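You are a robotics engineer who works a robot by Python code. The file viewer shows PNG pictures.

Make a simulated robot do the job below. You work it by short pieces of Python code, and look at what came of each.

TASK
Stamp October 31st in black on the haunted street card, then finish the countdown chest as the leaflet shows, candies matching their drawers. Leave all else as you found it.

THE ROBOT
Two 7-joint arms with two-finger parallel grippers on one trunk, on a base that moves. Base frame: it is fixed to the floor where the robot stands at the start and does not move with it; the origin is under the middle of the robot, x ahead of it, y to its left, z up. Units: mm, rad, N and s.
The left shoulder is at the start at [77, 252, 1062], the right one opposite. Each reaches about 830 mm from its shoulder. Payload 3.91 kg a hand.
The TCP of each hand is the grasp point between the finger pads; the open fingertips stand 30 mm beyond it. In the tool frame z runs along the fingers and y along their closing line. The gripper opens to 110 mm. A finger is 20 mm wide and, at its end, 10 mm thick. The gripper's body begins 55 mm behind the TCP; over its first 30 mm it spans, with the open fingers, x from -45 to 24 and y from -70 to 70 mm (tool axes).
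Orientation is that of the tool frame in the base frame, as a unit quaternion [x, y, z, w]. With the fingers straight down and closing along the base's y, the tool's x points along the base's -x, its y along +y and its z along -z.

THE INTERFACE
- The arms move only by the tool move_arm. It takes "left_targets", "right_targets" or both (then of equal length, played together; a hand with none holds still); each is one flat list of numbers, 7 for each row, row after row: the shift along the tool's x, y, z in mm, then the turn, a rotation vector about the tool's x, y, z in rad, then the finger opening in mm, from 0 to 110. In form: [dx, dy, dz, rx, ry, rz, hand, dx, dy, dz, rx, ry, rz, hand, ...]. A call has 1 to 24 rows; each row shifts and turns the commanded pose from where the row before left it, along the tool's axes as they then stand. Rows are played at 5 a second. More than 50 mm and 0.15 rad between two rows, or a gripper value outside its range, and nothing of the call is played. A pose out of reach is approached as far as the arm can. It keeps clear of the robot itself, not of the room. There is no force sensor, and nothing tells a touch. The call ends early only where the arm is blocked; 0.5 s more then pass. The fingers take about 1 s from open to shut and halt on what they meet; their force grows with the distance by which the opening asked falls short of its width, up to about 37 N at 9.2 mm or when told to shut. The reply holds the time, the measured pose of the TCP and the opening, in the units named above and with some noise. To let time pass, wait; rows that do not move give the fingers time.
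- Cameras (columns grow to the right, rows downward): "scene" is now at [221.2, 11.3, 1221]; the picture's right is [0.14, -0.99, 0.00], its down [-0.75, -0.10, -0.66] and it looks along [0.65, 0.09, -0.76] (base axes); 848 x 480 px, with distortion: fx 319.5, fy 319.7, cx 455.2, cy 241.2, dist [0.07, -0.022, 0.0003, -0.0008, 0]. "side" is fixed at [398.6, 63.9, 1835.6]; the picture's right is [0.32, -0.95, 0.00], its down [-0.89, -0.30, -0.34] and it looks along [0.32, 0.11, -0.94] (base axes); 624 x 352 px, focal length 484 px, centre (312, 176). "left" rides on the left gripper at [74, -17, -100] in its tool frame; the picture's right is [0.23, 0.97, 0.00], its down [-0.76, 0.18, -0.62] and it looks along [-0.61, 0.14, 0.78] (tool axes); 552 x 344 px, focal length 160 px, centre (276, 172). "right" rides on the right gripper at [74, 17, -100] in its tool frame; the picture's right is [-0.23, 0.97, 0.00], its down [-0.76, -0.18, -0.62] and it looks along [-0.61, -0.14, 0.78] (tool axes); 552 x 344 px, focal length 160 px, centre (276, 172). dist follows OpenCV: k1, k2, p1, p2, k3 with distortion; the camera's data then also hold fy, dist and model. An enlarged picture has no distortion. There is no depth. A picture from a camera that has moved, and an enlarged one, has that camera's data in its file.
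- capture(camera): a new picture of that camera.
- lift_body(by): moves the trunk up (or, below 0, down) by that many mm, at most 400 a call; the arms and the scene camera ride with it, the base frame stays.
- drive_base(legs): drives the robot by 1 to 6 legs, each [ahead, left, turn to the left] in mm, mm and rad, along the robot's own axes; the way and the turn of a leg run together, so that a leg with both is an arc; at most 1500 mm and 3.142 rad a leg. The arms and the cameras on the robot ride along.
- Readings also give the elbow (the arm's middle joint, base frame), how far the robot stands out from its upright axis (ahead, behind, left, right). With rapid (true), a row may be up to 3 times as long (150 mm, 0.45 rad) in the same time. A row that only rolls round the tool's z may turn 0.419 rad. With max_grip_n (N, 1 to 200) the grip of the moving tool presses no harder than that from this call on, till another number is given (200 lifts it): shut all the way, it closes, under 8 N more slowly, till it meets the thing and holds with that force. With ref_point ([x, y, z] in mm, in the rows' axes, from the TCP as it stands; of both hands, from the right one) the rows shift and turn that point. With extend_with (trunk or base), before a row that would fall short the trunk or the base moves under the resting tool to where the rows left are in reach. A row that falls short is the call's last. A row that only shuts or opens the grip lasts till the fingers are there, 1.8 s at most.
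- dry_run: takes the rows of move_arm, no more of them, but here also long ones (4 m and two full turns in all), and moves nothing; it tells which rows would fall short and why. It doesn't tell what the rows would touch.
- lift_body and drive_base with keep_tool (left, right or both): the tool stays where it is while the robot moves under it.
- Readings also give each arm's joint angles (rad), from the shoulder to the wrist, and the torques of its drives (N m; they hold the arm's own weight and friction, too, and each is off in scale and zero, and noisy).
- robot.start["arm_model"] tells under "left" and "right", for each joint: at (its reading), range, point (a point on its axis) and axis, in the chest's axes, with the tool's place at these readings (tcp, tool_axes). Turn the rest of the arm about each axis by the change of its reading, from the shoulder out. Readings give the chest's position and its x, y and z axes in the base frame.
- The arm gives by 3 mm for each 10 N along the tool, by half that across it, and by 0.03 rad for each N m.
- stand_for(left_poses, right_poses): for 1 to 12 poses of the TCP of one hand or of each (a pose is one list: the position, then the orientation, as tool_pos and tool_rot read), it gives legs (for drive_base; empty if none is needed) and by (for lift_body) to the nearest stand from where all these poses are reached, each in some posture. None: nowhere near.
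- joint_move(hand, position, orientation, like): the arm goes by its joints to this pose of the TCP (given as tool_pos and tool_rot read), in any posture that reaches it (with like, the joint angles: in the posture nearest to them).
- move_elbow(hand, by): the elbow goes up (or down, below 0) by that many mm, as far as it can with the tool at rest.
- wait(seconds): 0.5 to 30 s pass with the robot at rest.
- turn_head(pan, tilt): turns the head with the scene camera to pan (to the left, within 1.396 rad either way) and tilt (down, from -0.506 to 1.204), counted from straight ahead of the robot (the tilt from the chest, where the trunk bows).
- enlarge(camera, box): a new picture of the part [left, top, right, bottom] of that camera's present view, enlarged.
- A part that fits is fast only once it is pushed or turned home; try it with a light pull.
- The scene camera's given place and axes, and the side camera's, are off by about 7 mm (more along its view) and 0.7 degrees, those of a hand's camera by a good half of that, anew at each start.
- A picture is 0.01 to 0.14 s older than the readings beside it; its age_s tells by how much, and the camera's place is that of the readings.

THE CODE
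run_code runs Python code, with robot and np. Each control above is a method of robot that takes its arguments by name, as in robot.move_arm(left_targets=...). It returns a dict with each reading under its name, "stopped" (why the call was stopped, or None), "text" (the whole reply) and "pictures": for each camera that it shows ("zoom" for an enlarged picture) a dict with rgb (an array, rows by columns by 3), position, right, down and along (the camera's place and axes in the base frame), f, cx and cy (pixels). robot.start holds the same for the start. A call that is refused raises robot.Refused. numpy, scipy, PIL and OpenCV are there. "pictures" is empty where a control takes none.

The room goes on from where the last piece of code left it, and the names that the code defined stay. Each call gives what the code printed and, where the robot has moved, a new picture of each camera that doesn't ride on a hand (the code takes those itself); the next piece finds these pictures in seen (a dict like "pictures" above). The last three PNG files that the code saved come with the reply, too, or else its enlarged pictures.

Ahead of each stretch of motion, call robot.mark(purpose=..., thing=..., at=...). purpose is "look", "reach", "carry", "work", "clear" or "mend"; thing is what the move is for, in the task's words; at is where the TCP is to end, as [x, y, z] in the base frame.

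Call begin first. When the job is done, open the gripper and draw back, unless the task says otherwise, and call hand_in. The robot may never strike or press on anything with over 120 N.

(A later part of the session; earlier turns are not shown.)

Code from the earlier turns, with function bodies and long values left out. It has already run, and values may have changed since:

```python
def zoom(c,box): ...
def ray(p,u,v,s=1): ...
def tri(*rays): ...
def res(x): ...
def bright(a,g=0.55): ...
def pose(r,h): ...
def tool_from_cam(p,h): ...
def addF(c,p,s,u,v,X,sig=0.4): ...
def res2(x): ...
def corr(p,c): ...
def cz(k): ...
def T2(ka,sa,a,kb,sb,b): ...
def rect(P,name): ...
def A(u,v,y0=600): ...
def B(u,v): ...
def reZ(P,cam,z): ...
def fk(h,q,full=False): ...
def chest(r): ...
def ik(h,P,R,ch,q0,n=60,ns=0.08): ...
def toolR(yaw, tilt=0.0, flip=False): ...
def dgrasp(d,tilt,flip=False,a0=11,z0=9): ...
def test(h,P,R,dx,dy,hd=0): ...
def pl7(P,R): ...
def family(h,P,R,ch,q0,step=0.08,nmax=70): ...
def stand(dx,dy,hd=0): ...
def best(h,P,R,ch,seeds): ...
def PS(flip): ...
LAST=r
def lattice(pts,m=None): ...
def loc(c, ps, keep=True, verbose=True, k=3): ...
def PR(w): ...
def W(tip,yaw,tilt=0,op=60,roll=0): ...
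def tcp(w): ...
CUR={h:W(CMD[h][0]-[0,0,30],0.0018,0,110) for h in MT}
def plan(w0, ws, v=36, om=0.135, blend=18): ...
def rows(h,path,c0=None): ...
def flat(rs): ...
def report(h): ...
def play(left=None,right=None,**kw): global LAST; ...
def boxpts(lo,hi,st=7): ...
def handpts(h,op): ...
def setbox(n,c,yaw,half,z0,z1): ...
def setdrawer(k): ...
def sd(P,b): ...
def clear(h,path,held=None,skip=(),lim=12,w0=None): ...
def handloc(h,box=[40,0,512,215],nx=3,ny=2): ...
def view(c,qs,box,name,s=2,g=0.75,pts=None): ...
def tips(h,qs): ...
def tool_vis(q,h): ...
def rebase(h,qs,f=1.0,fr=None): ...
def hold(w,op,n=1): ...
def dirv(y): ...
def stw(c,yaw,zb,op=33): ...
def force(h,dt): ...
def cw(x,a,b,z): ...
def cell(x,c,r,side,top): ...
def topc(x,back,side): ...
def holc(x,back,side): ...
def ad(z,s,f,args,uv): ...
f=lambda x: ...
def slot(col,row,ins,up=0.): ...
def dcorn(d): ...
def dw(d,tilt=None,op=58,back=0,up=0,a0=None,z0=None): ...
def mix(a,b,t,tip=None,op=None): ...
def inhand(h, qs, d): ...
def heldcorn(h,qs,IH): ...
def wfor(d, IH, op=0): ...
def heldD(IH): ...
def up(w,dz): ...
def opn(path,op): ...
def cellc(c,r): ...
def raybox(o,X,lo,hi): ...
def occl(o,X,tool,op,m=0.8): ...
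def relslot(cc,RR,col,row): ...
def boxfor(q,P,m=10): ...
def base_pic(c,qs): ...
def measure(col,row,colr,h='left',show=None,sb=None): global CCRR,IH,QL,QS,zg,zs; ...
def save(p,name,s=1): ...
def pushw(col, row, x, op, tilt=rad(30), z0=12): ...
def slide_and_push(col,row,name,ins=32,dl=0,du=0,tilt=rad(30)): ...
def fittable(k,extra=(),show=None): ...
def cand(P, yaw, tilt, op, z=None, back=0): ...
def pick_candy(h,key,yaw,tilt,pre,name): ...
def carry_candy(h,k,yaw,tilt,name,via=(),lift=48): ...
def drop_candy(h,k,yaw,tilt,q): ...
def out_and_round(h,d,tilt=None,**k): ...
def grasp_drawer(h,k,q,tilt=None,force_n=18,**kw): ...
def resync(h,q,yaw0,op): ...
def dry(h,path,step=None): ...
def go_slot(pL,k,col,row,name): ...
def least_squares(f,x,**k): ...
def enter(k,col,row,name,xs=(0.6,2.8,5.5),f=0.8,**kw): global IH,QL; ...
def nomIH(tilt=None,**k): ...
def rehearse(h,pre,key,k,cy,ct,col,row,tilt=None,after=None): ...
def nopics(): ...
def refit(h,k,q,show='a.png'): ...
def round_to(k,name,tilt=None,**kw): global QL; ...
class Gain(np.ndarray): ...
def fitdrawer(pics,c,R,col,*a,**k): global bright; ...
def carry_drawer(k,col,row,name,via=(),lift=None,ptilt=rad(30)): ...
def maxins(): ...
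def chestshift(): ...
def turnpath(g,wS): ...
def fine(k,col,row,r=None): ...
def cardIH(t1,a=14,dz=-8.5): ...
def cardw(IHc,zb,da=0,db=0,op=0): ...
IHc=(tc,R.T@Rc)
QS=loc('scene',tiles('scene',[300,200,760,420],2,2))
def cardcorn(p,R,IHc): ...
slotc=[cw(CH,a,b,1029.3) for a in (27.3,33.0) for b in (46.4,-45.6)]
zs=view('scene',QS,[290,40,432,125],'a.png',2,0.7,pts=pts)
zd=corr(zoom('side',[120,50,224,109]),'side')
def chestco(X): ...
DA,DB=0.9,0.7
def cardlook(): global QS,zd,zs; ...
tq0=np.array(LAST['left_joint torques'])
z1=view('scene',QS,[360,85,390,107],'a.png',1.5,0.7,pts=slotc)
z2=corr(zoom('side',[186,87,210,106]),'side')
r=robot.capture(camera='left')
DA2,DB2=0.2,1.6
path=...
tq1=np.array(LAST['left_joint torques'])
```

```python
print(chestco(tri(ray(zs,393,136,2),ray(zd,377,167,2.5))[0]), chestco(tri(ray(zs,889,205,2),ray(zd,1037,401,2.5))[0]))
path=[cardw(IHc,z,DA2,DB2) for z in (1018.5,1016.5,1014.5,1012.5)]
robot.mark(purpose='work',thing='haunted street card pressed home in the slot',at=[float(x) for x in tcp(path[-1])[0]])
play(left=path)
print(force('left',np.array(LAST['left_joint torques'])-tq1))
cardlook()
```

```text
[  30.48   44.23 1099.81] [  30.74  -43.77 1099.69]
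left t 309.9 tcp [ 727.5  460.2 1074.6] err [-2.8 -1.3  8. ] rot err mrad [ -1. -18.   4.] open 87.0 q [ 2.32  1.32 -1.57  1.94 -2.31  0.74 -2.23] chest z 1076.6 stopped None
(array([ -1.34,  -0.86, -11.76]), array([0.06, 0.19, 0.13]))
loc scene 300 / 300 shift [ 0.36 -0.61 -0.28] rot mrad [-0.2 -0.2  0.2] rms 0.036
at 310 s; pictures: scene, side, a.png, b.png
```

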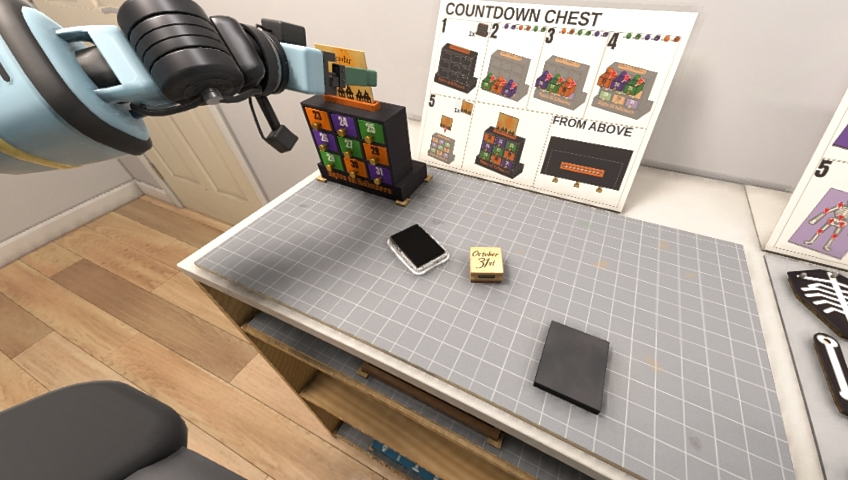

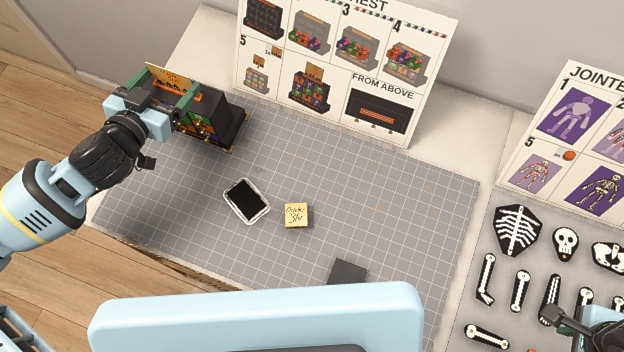

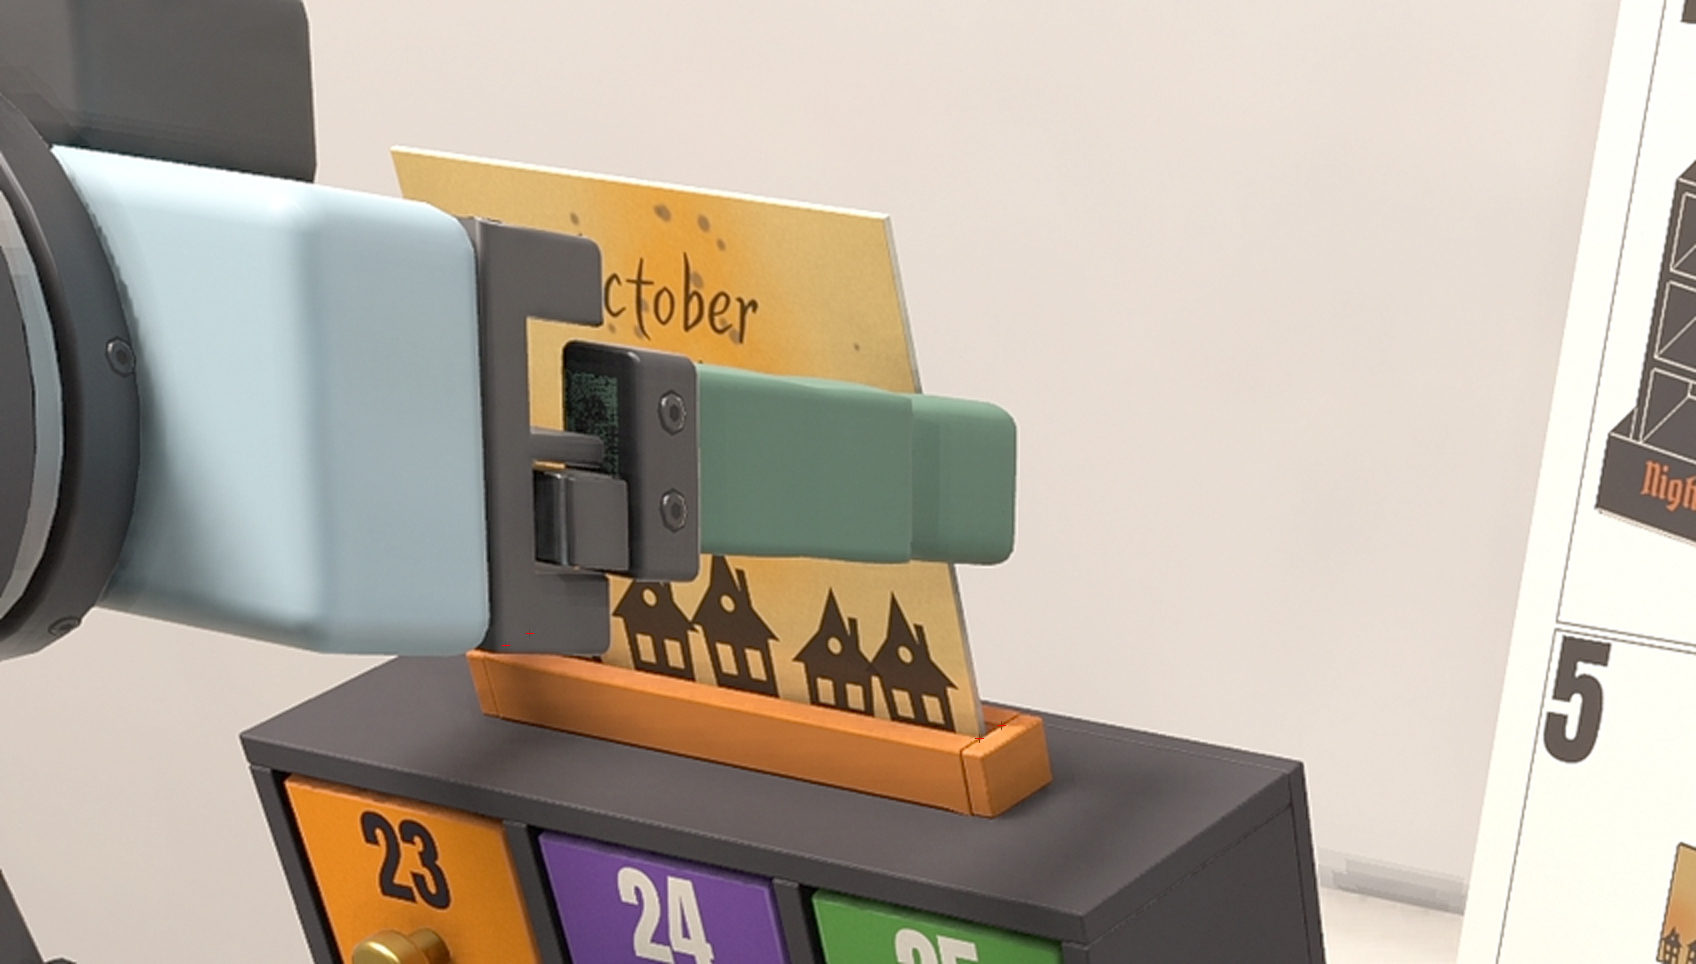

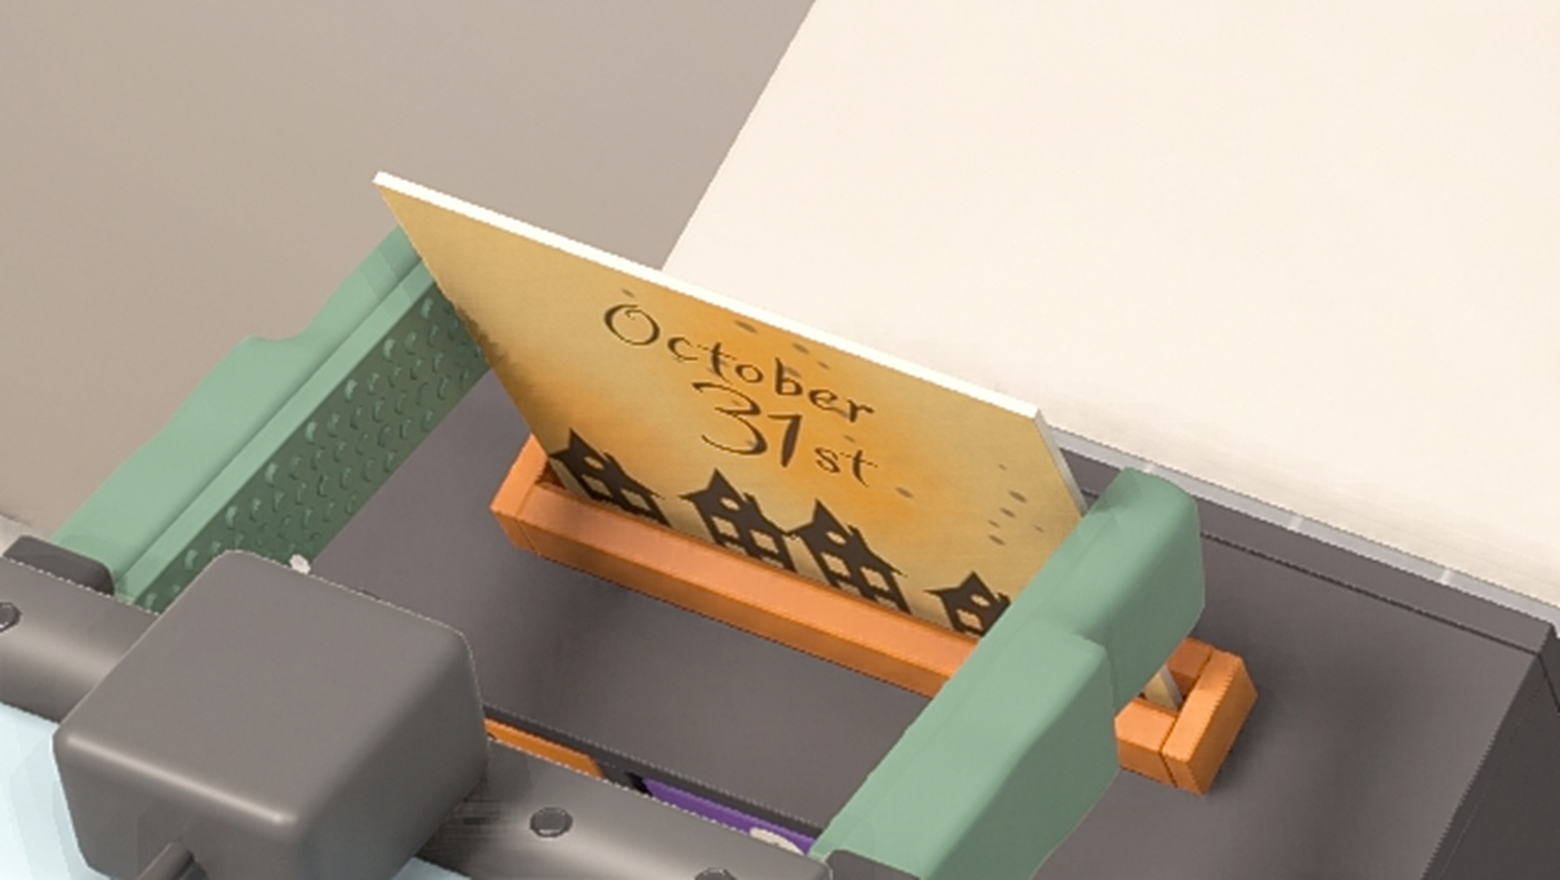

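```python
print(chestco(tri(ray(zs,390,150,2),ray(zd,374,182,2.5))[0]), chestco(tri(ray(zs,886,218,2),ray(zd,1034,417,2.5))[0]))
def tl(w,d):
    w=np.array(w); w[4]+=d; return w
path=[tl(cardw(IHc,1010.5,DA2,DB2),0.012),tl(cardw(IHc,1008.5,DA2,DB2),0.022)]
robot.mark(purpose='work',thing='haunted street card pressed home in the slot',at=[float(x) for x in tcp(path[-1])[0]])
play(left=path)
print(force('left',np.array(LAST['left_joint torques'])-tq1))
zdp=corr(zoom('side',[120,50,224,109]),'side'); save(bright(zdp['rgb'],0.7),'c.png',2.5)
path=[tl(cardw(IHc,1013,DA2,DB2),0.012),cardw(IHc,1018,0.5,1.2),cardw(IHc,1021.0,DA,DB)]
robot.mark(purpose='work',thing='haunted street card, light pull to check the fit',at=[float(x) for x in tcp(path[-1])[0]])
play(left=path)
print(force('left',np.array(LAST['left_joint torques'])-tq1))
cardlook()
```

```text
[  28.81   44.11 1099.03] [  28.93  -44.14 1099.14]
clock: 310.6
left_tool_pos: [725.6, 459.3, 1074.0]
left_tool_rot: [0.026, 0.805, -0.018, 0.593]
left_opening: 87.0
left_joint angles: [2.299, 1.328, -1.564, 1.958, -2.374, 0.719, -2.19]
left_joint torques: [2.06, -1.93, 0.66, 0.37, 1.56, 1.3, 0.06]
left_elbow: [286.0, 626.5, 1080.7]
right_tool_pos: [517.7, -321.8, 1021.5]
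right_tool_rot: [0.707, 0.707, 0.002, -0.002]
right_opening: 39.9
right_joint angles: [2.494, 1.288, -1.522, 2.014, -1.295, 1.88, -0.794]
right_joint torques: [11.18, -4.28, 7.3, -1.42, 0.03, 0.01, 0.0]
right_elbow: [290.0, -502.7, 1108.0]
left joints allow a turn about the tool's z of: [0.873, -5.411]
trunk travel left (down, up): [-325.0, 189.0]
robot x, y, heading: [98.9, 59.9, 0.007]
stands out: [660.0, 312.0, 634.0, 632.0]
chest position: [159.2, 59.2, 1075.7]
chest axes: [[0.8478, 0.0019, -0.5303], [-0.0018, 1.0, 0.0007], [0.5303, 0.0004, 0.8478]]
head pan, tilt: [0.379, 0.778]
left t 310.6 tcp [ 725.6  459.3 1074. ] err [-4.5 -2.2 12. ] rot err mrad [ -2. -28.  -0.] open 87.0 q [ 2.3   1.33 -1.56  1.96 -2.37  0.72 -2.19] chest z 1075.7 stopped None
Traceback (most recent call last):
  File "code100", line 6, in <module>
    play(left=path)
    ~~~~^^^^^^^^^^^
  File "code21", line 75, in play
    print(LAST['text']); [report(h) for h in P]; raise RuntimeError('short')
                                                 ^^^^^^^^^^^^^^^^^^^^^^^^^^^
RuntimeError: short
at 311 s; pictures: scene, side
```

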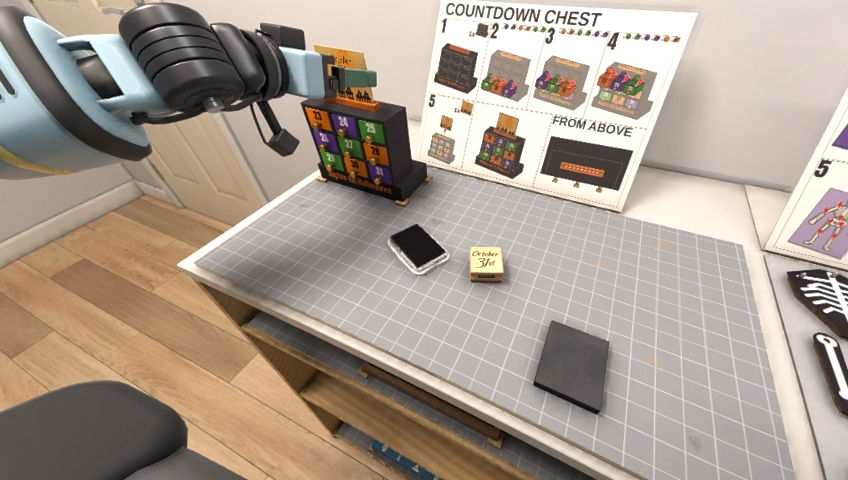

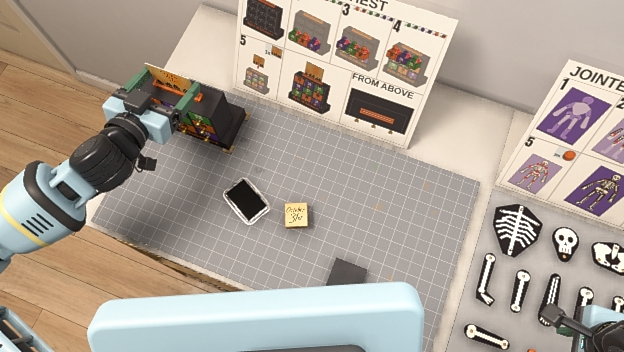

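```python
print(force('left',np.array(LAST['left_joint torques'])-tq1))
cardlook()
print(np.round(CUR['left'],3))
```

```text
(array([ -0.93,  -0.47, -16.32]), array([-0.05,  0.59, -0.06]))
loc scene 301 / 301 shift [ 0.43 -0.63 -0.36] rot mrad [-0.1 -0.2  0.1] rms 0.036
[ 758.45  459.74 1052.27   -0.07    1.24   -0.01    0.  ]
at 311 s; pictures: a.png, b.png
```

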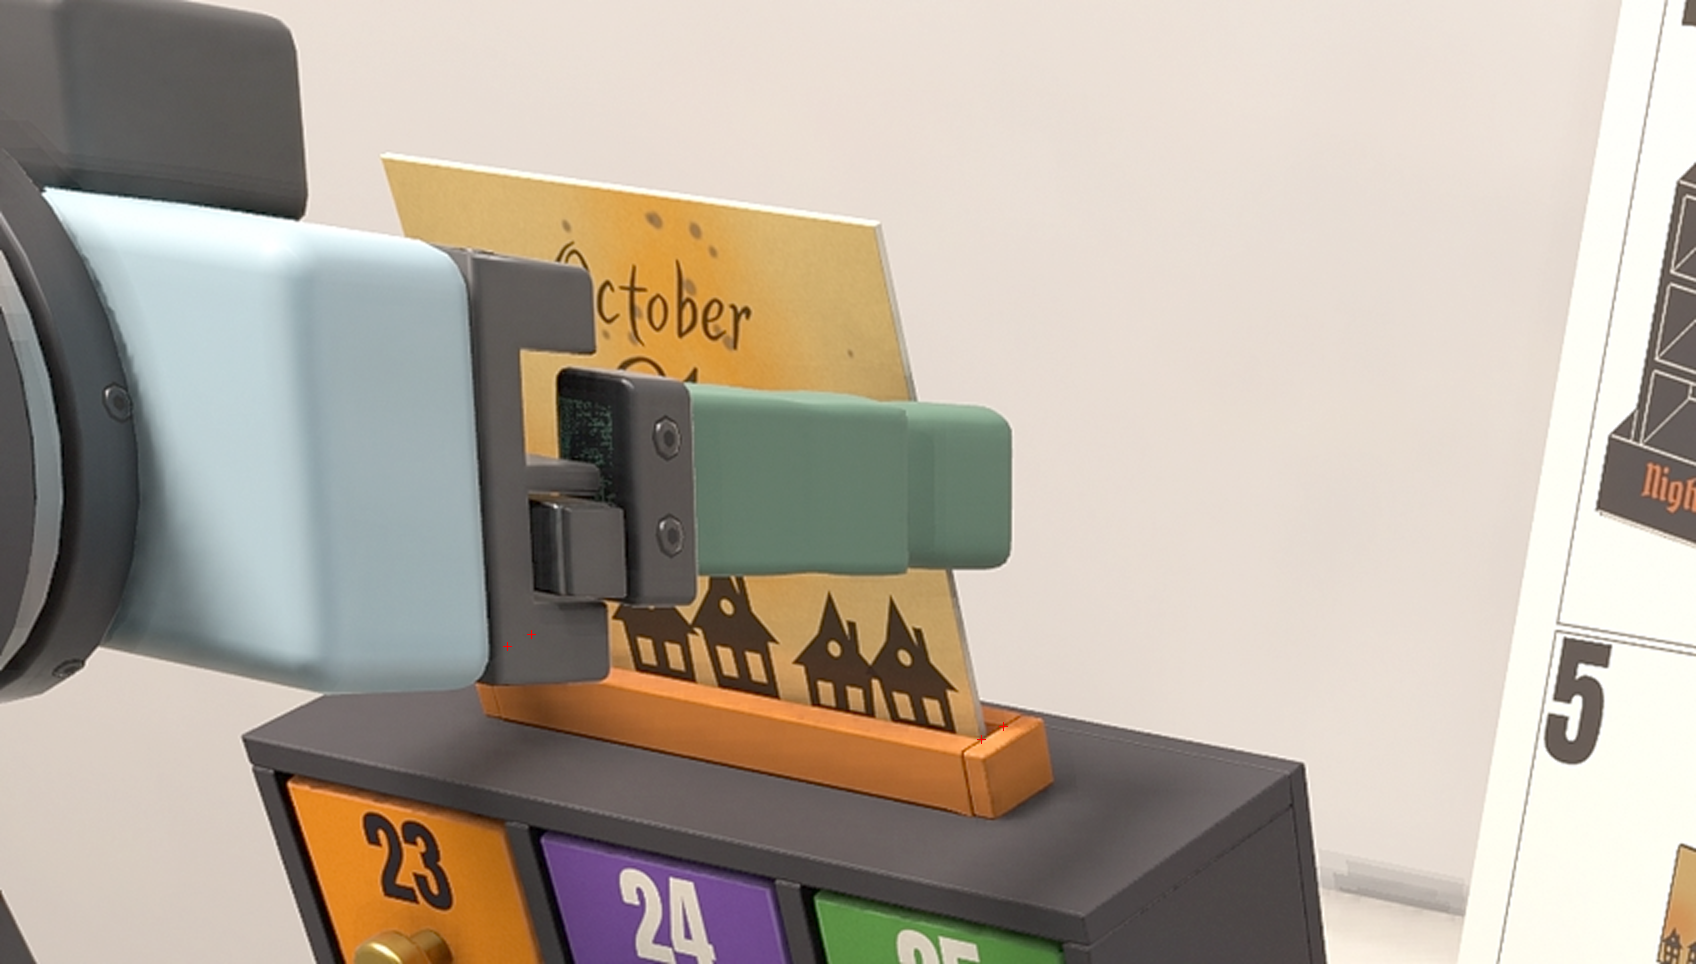

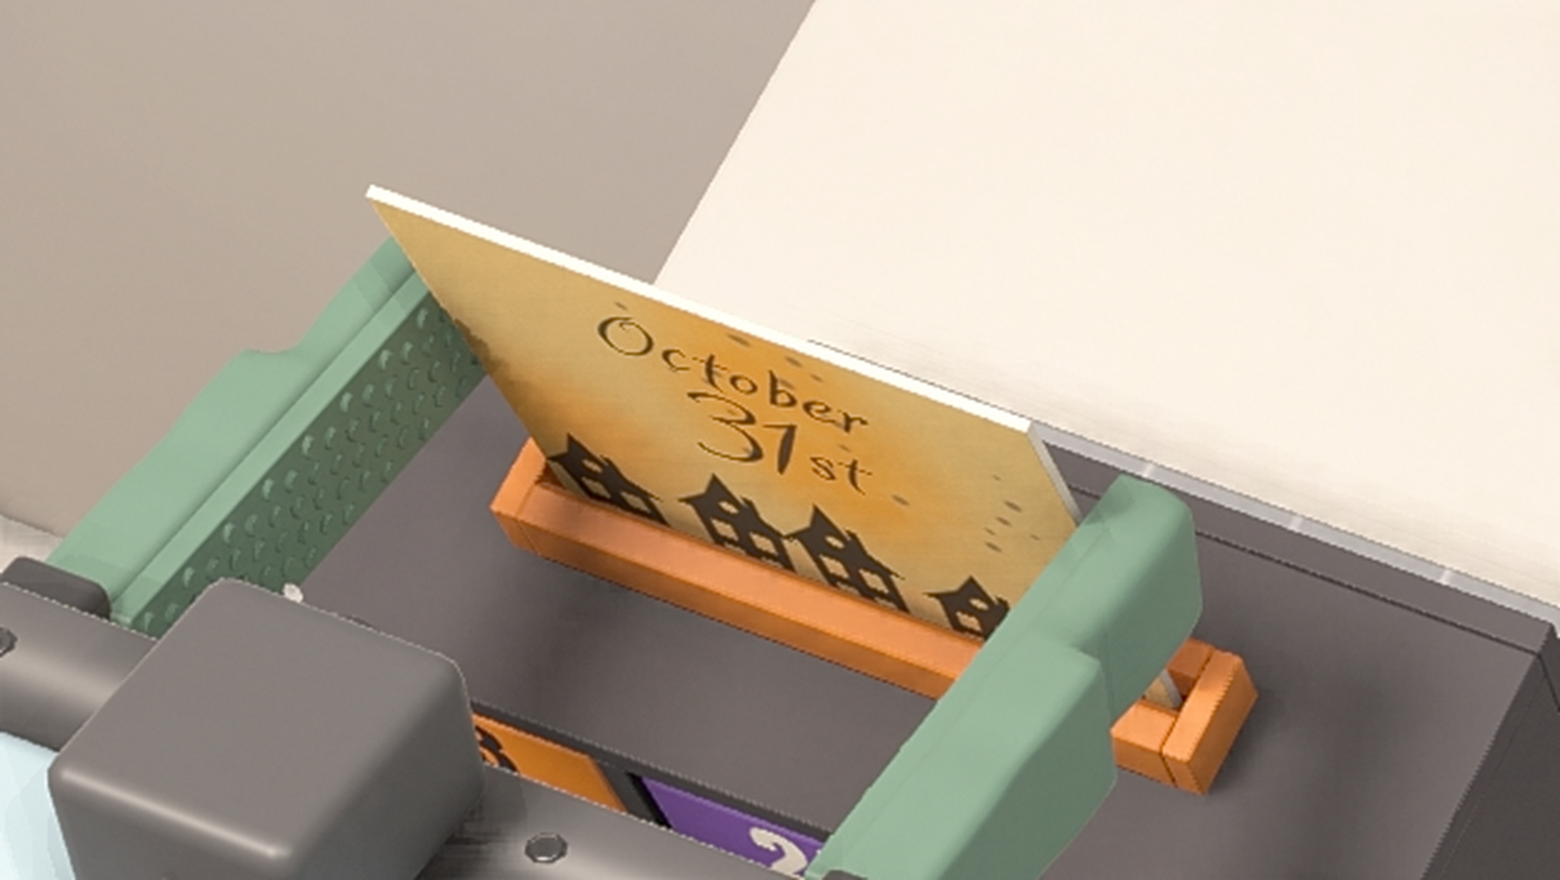

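```python
path=[cardw(IHc,1013,DA2,DB2),cardw(IHc,1018,0.5,1.2),cardw(IHc,1021.0,DA,DB)]
robot.mark(purpose='work',thing='haunted street card, light pull to check the fit',at=[float(x) for x in tcp(path[-1])[0]])
play(left=path)
print(force('left',np.array(LAST['left_joint torques'])-tq1))
cardlook()
```

```text
left t 311.3 tcp [ 729.3  458.8 1075.2] err [-1.7 -1.7  0.1] rot err mrad [ 2. -1.  0.] open 87.0 q [ 2.33  1.31 -1.56  1.94 -2.28  0.76 -2.26] chest z 1074.6 stopped None
(array([ 3.4 , -0.54,  0.85]), array([ 0.18,  0.77, -0.02]))
loc scene 299 / 299 shift [ 0.35 -0.64 -0.35] rot mrad [-0.2 -0.2  0.1] rms 0.036
at 311 s; pictures: scene, side, a.png, b.png
```

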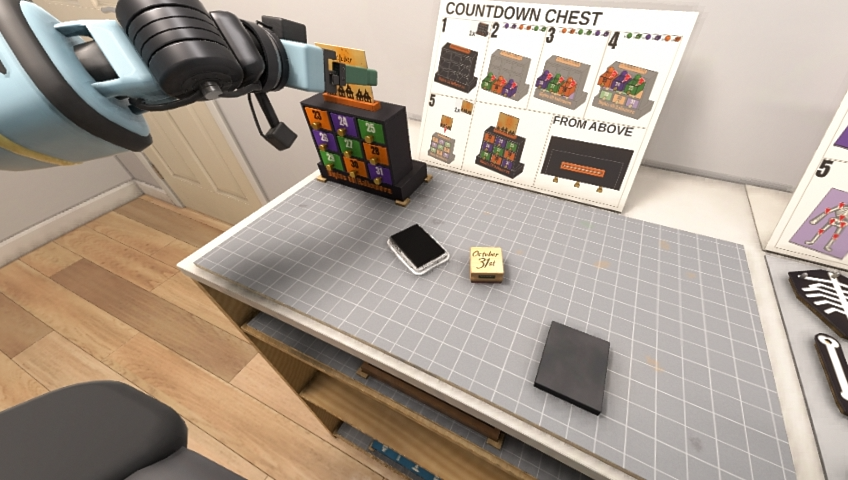

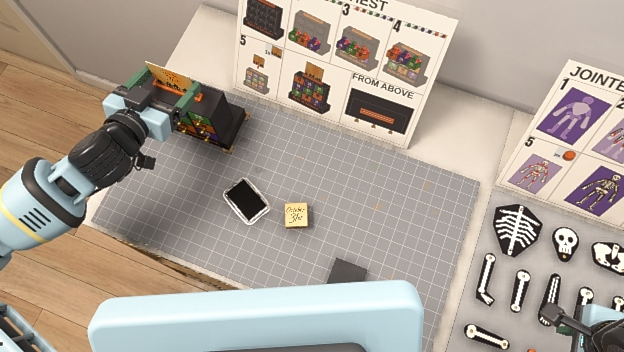

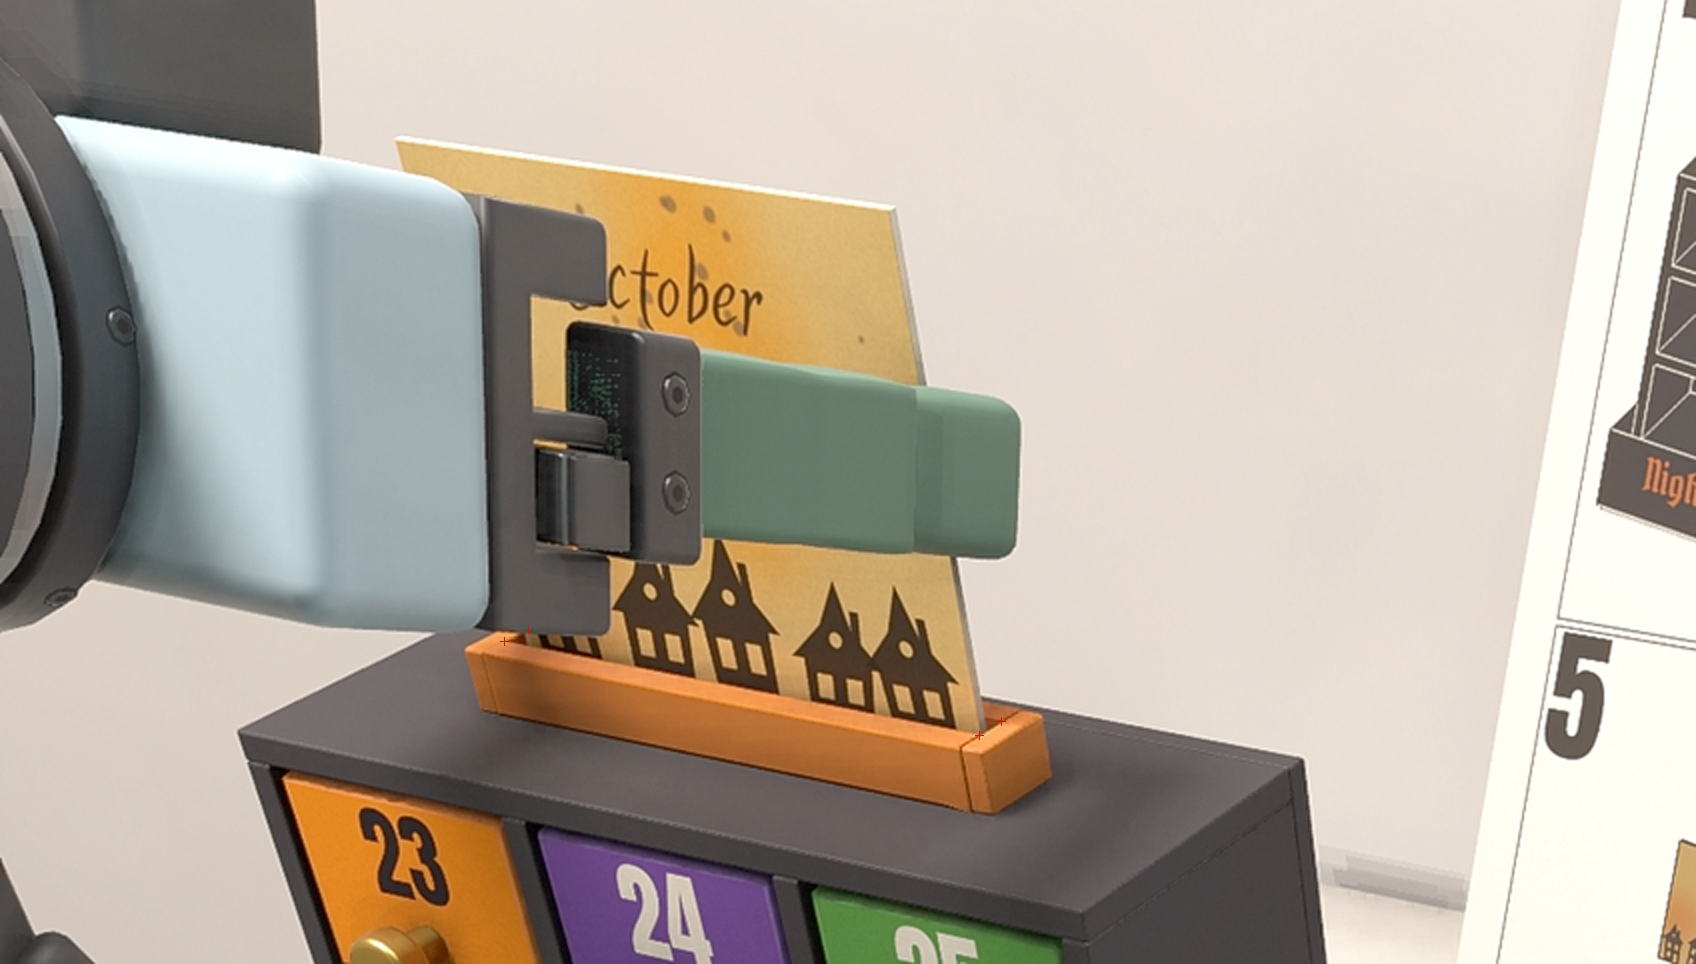

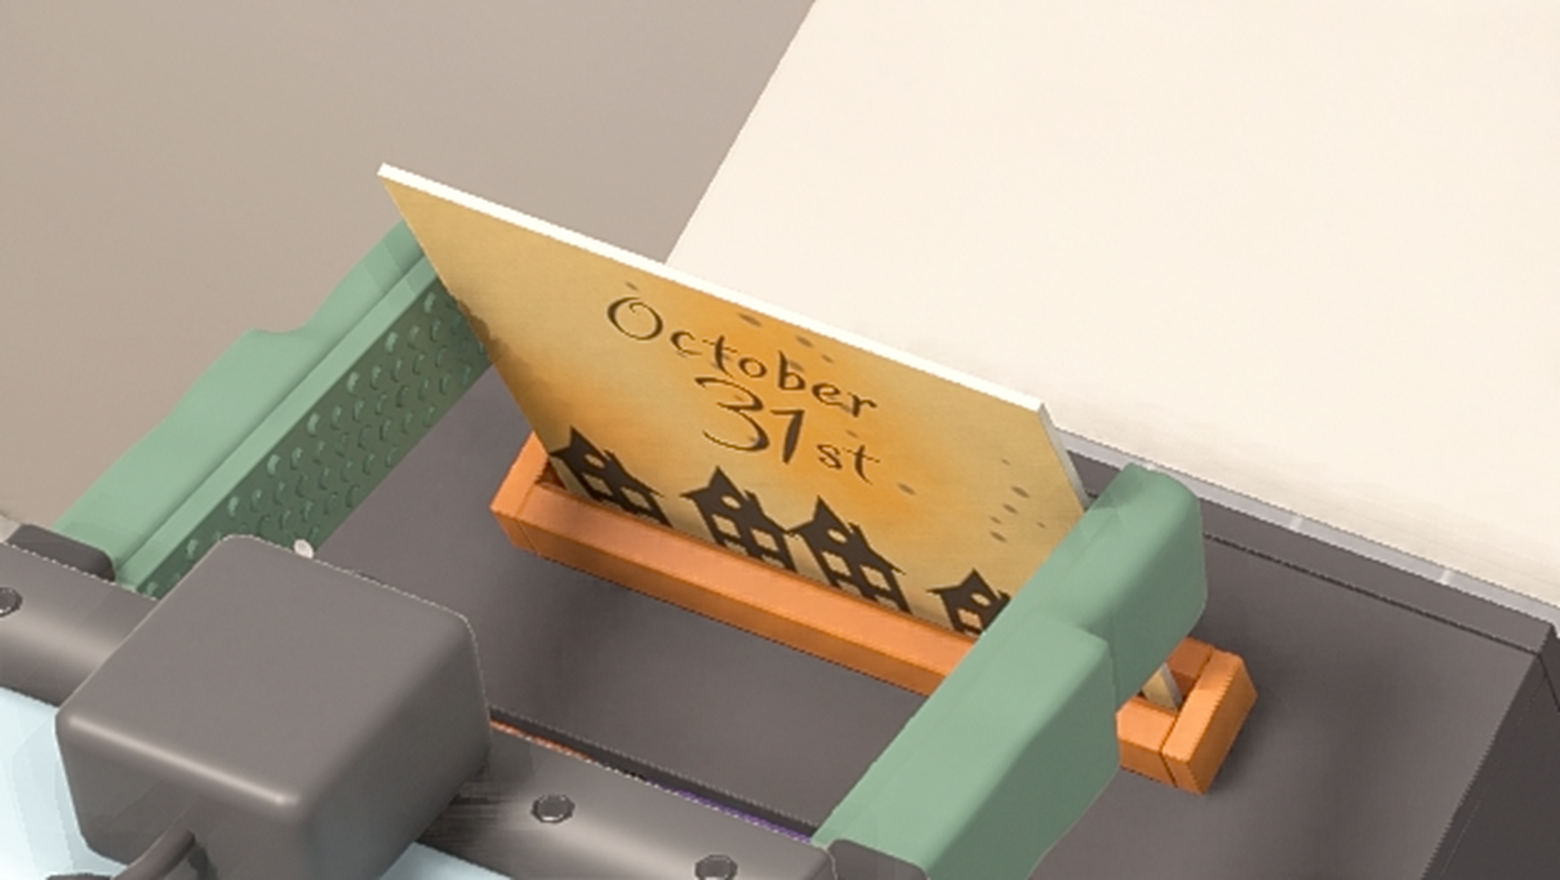

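```python
print(chestco(tri(ray(zs,395,140,2),ray(zd,378,174,2.5))[0]), chestco(tri(ray(zs,892,210,2),ray(zd,1039,409,2.5))[0]))
path=[cardw(IHc,1022.6,DA,DB)]
play(left=path)
print(force('left',np.array(LAST['left_joint torques'])-tq1))
cardlook()
```

```text
[  29.88   43.86 1099.4 ] [  30.1   -44.29 1099.23]
left t 311.8 tcp [ 729.7  458.7 1077.2] err [-1.3 -1.8  0.5] rot err mrad [4. 8. 2.] open 87.0 q [ 2.33  1.31 -1.56  1.93 -2.27  0.78 -2.27] chest z 1074.6 stopped None
(array([ 5.41, -1.09,  3.24]), array([0.18, 0.72, 0.05]))
loc scene 299 / 299 shift [ 0.36 -0.55 -0.29] rot mrad [-0.2 -0.2  0.2] rms 0.036
at 312 s; pictures: scene, side, a.png, b.png
```

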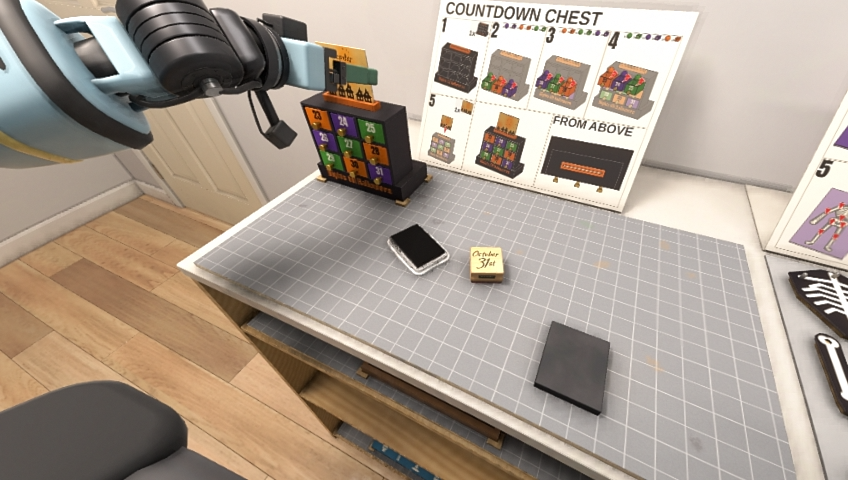

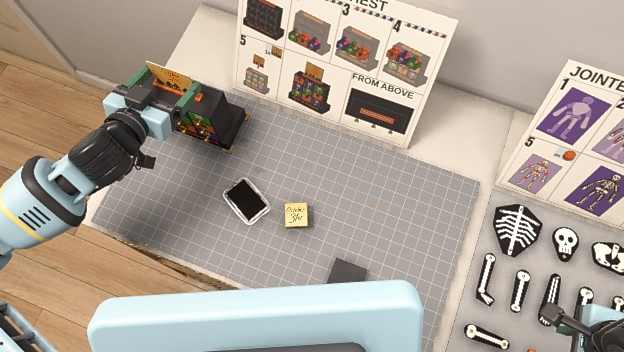

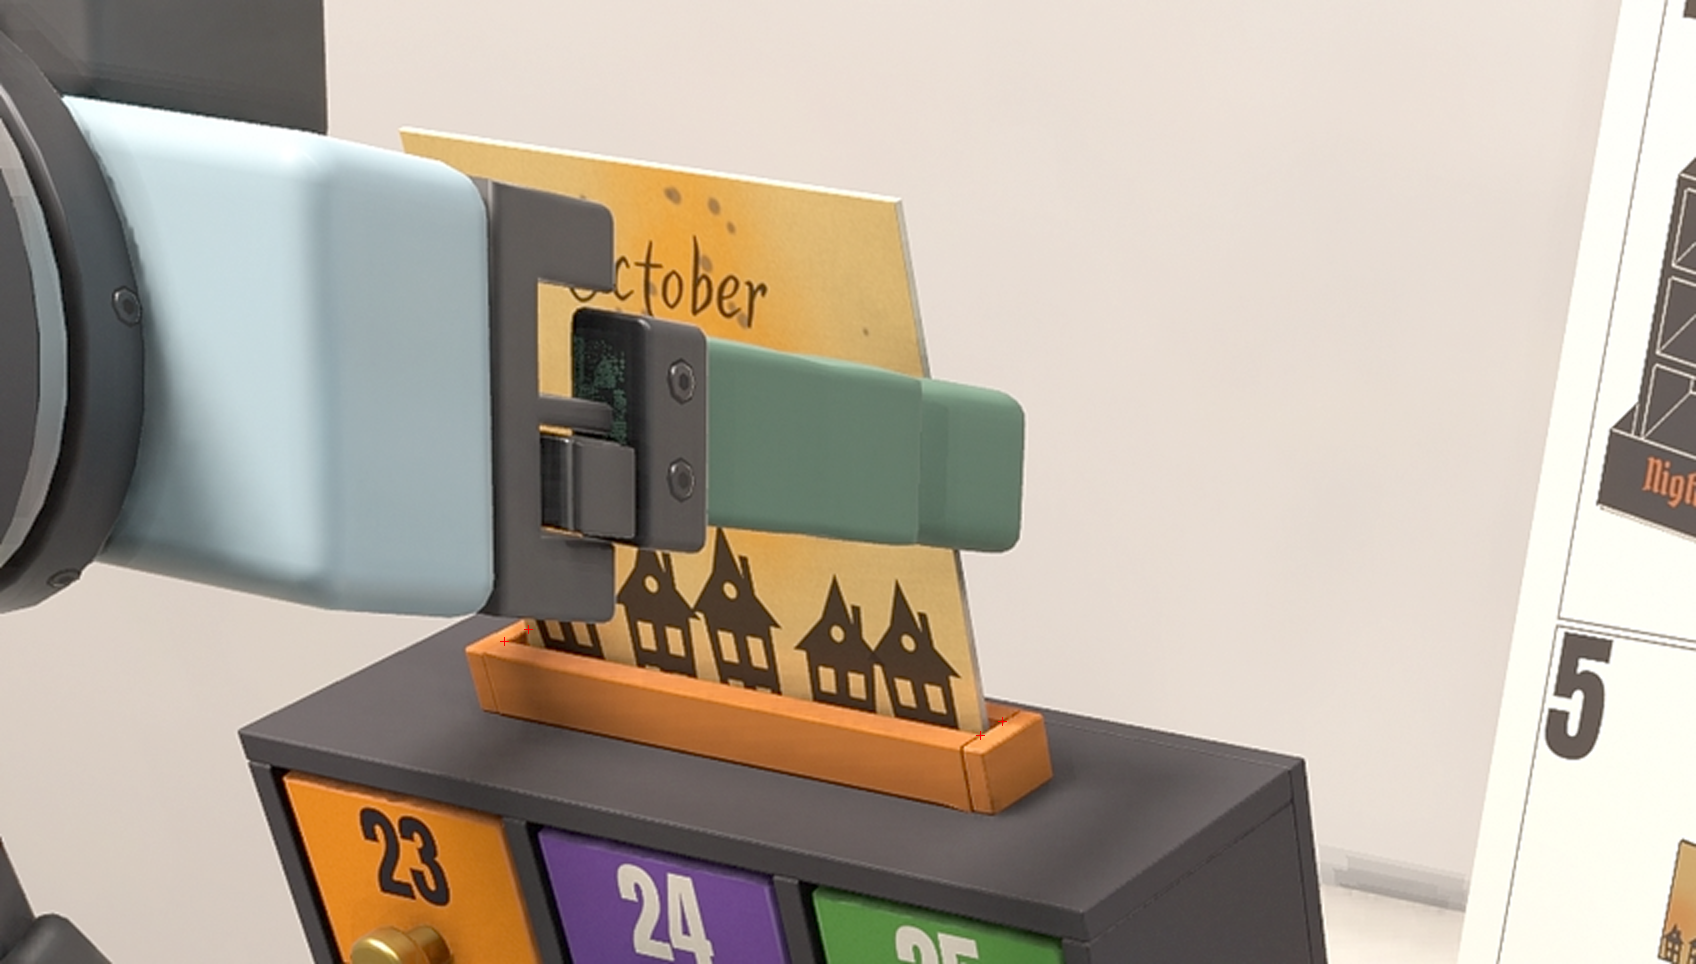

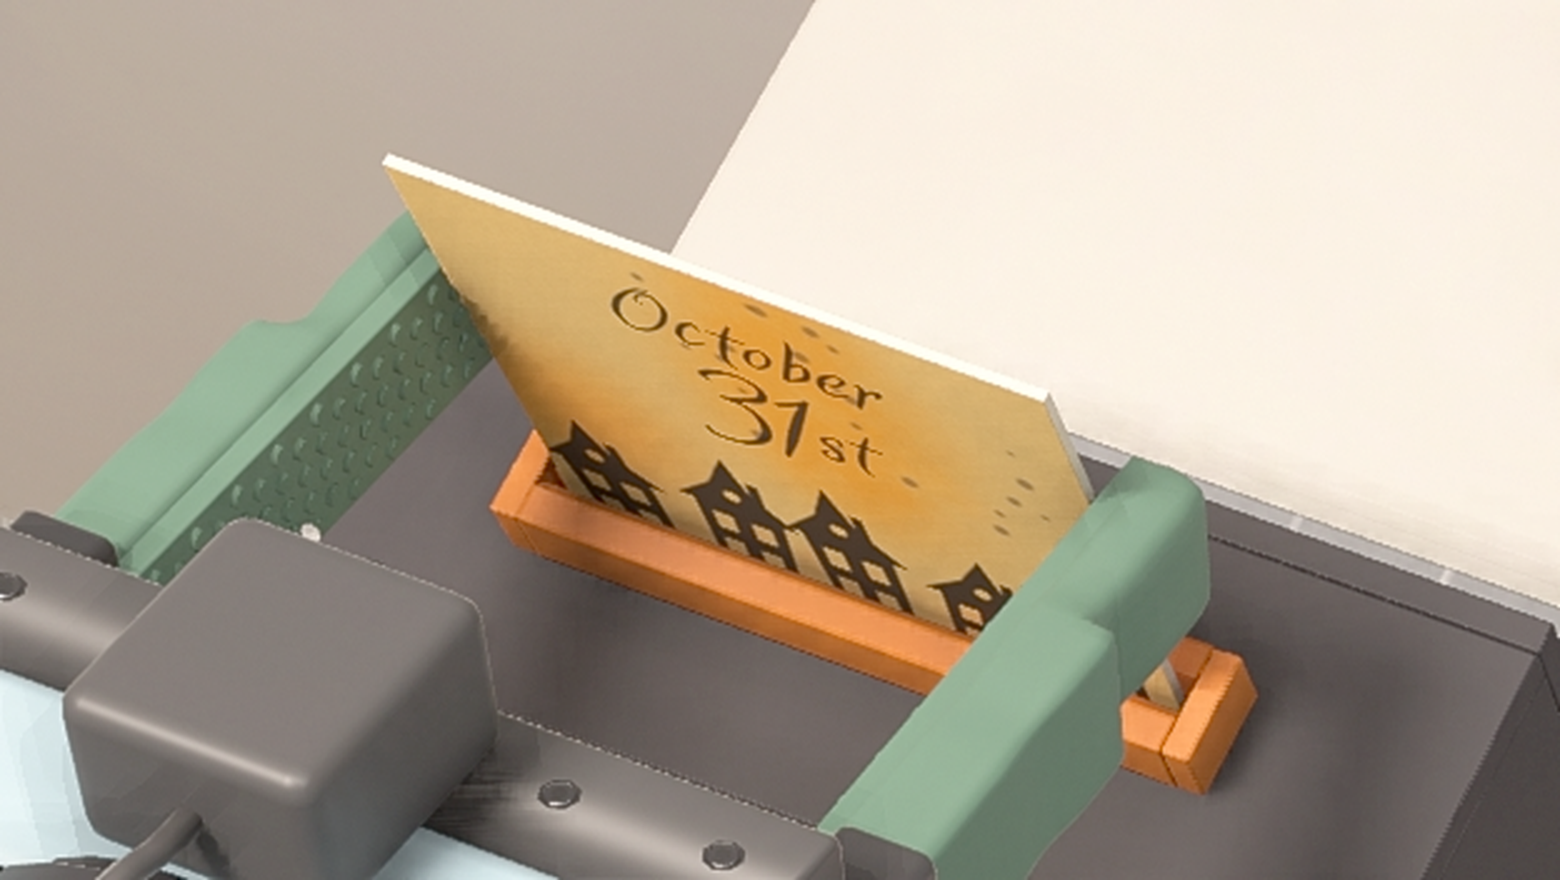

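```python
P_=[((400,131),(383,164)),((899,202),(1044,400)),((651,583),(727,497)),((732,591),(833,526)),((838,633),(986,595)),((834,575),(976,562)),((865,331),(1024,508)),((672,195),(756,310)),((713,205),(810,332))]
for s_,d_ in P_:
    X,e=tri(ray(zs,*s_,2),ray(zd,*d_,2.5))[:2]; print(np.round(chestco(X),2),np.round(e,2))
from PIL import Image
A_=Image.open('a.png').crop((600,500,1000,760)).resize((1600,1040),Image.BICUBIC); A_.save('c.png')
B_=Image.open('b.png').crop((660,420,1060,680)).resize((1600,1040),Image.BICUBIC); B_.save('d.png')
```

```text
[  30.83   43.41 1100.41] [0.1 0.1]
[  31.06  -44.76 1100.06] [0.2 0.2]
[  29.84   15.42 1041.78] [0.3 0.3]
[  30.83    0.55 1042.42] [0.4 0.4]
[  29.96  -20.07 1039.51] [0.2 0.2]
[  30.29  -21.08 1047.99] [0. 0.]
[  23.24  -41.65 1085.55] [0.1 0.1]
[  30.66   -5.5  1097.06] [0.1 0.1]
[  30.58  -12.62 1096.54] [0.1 0.1]
at 312 s; pictures: c.png, d.png
```

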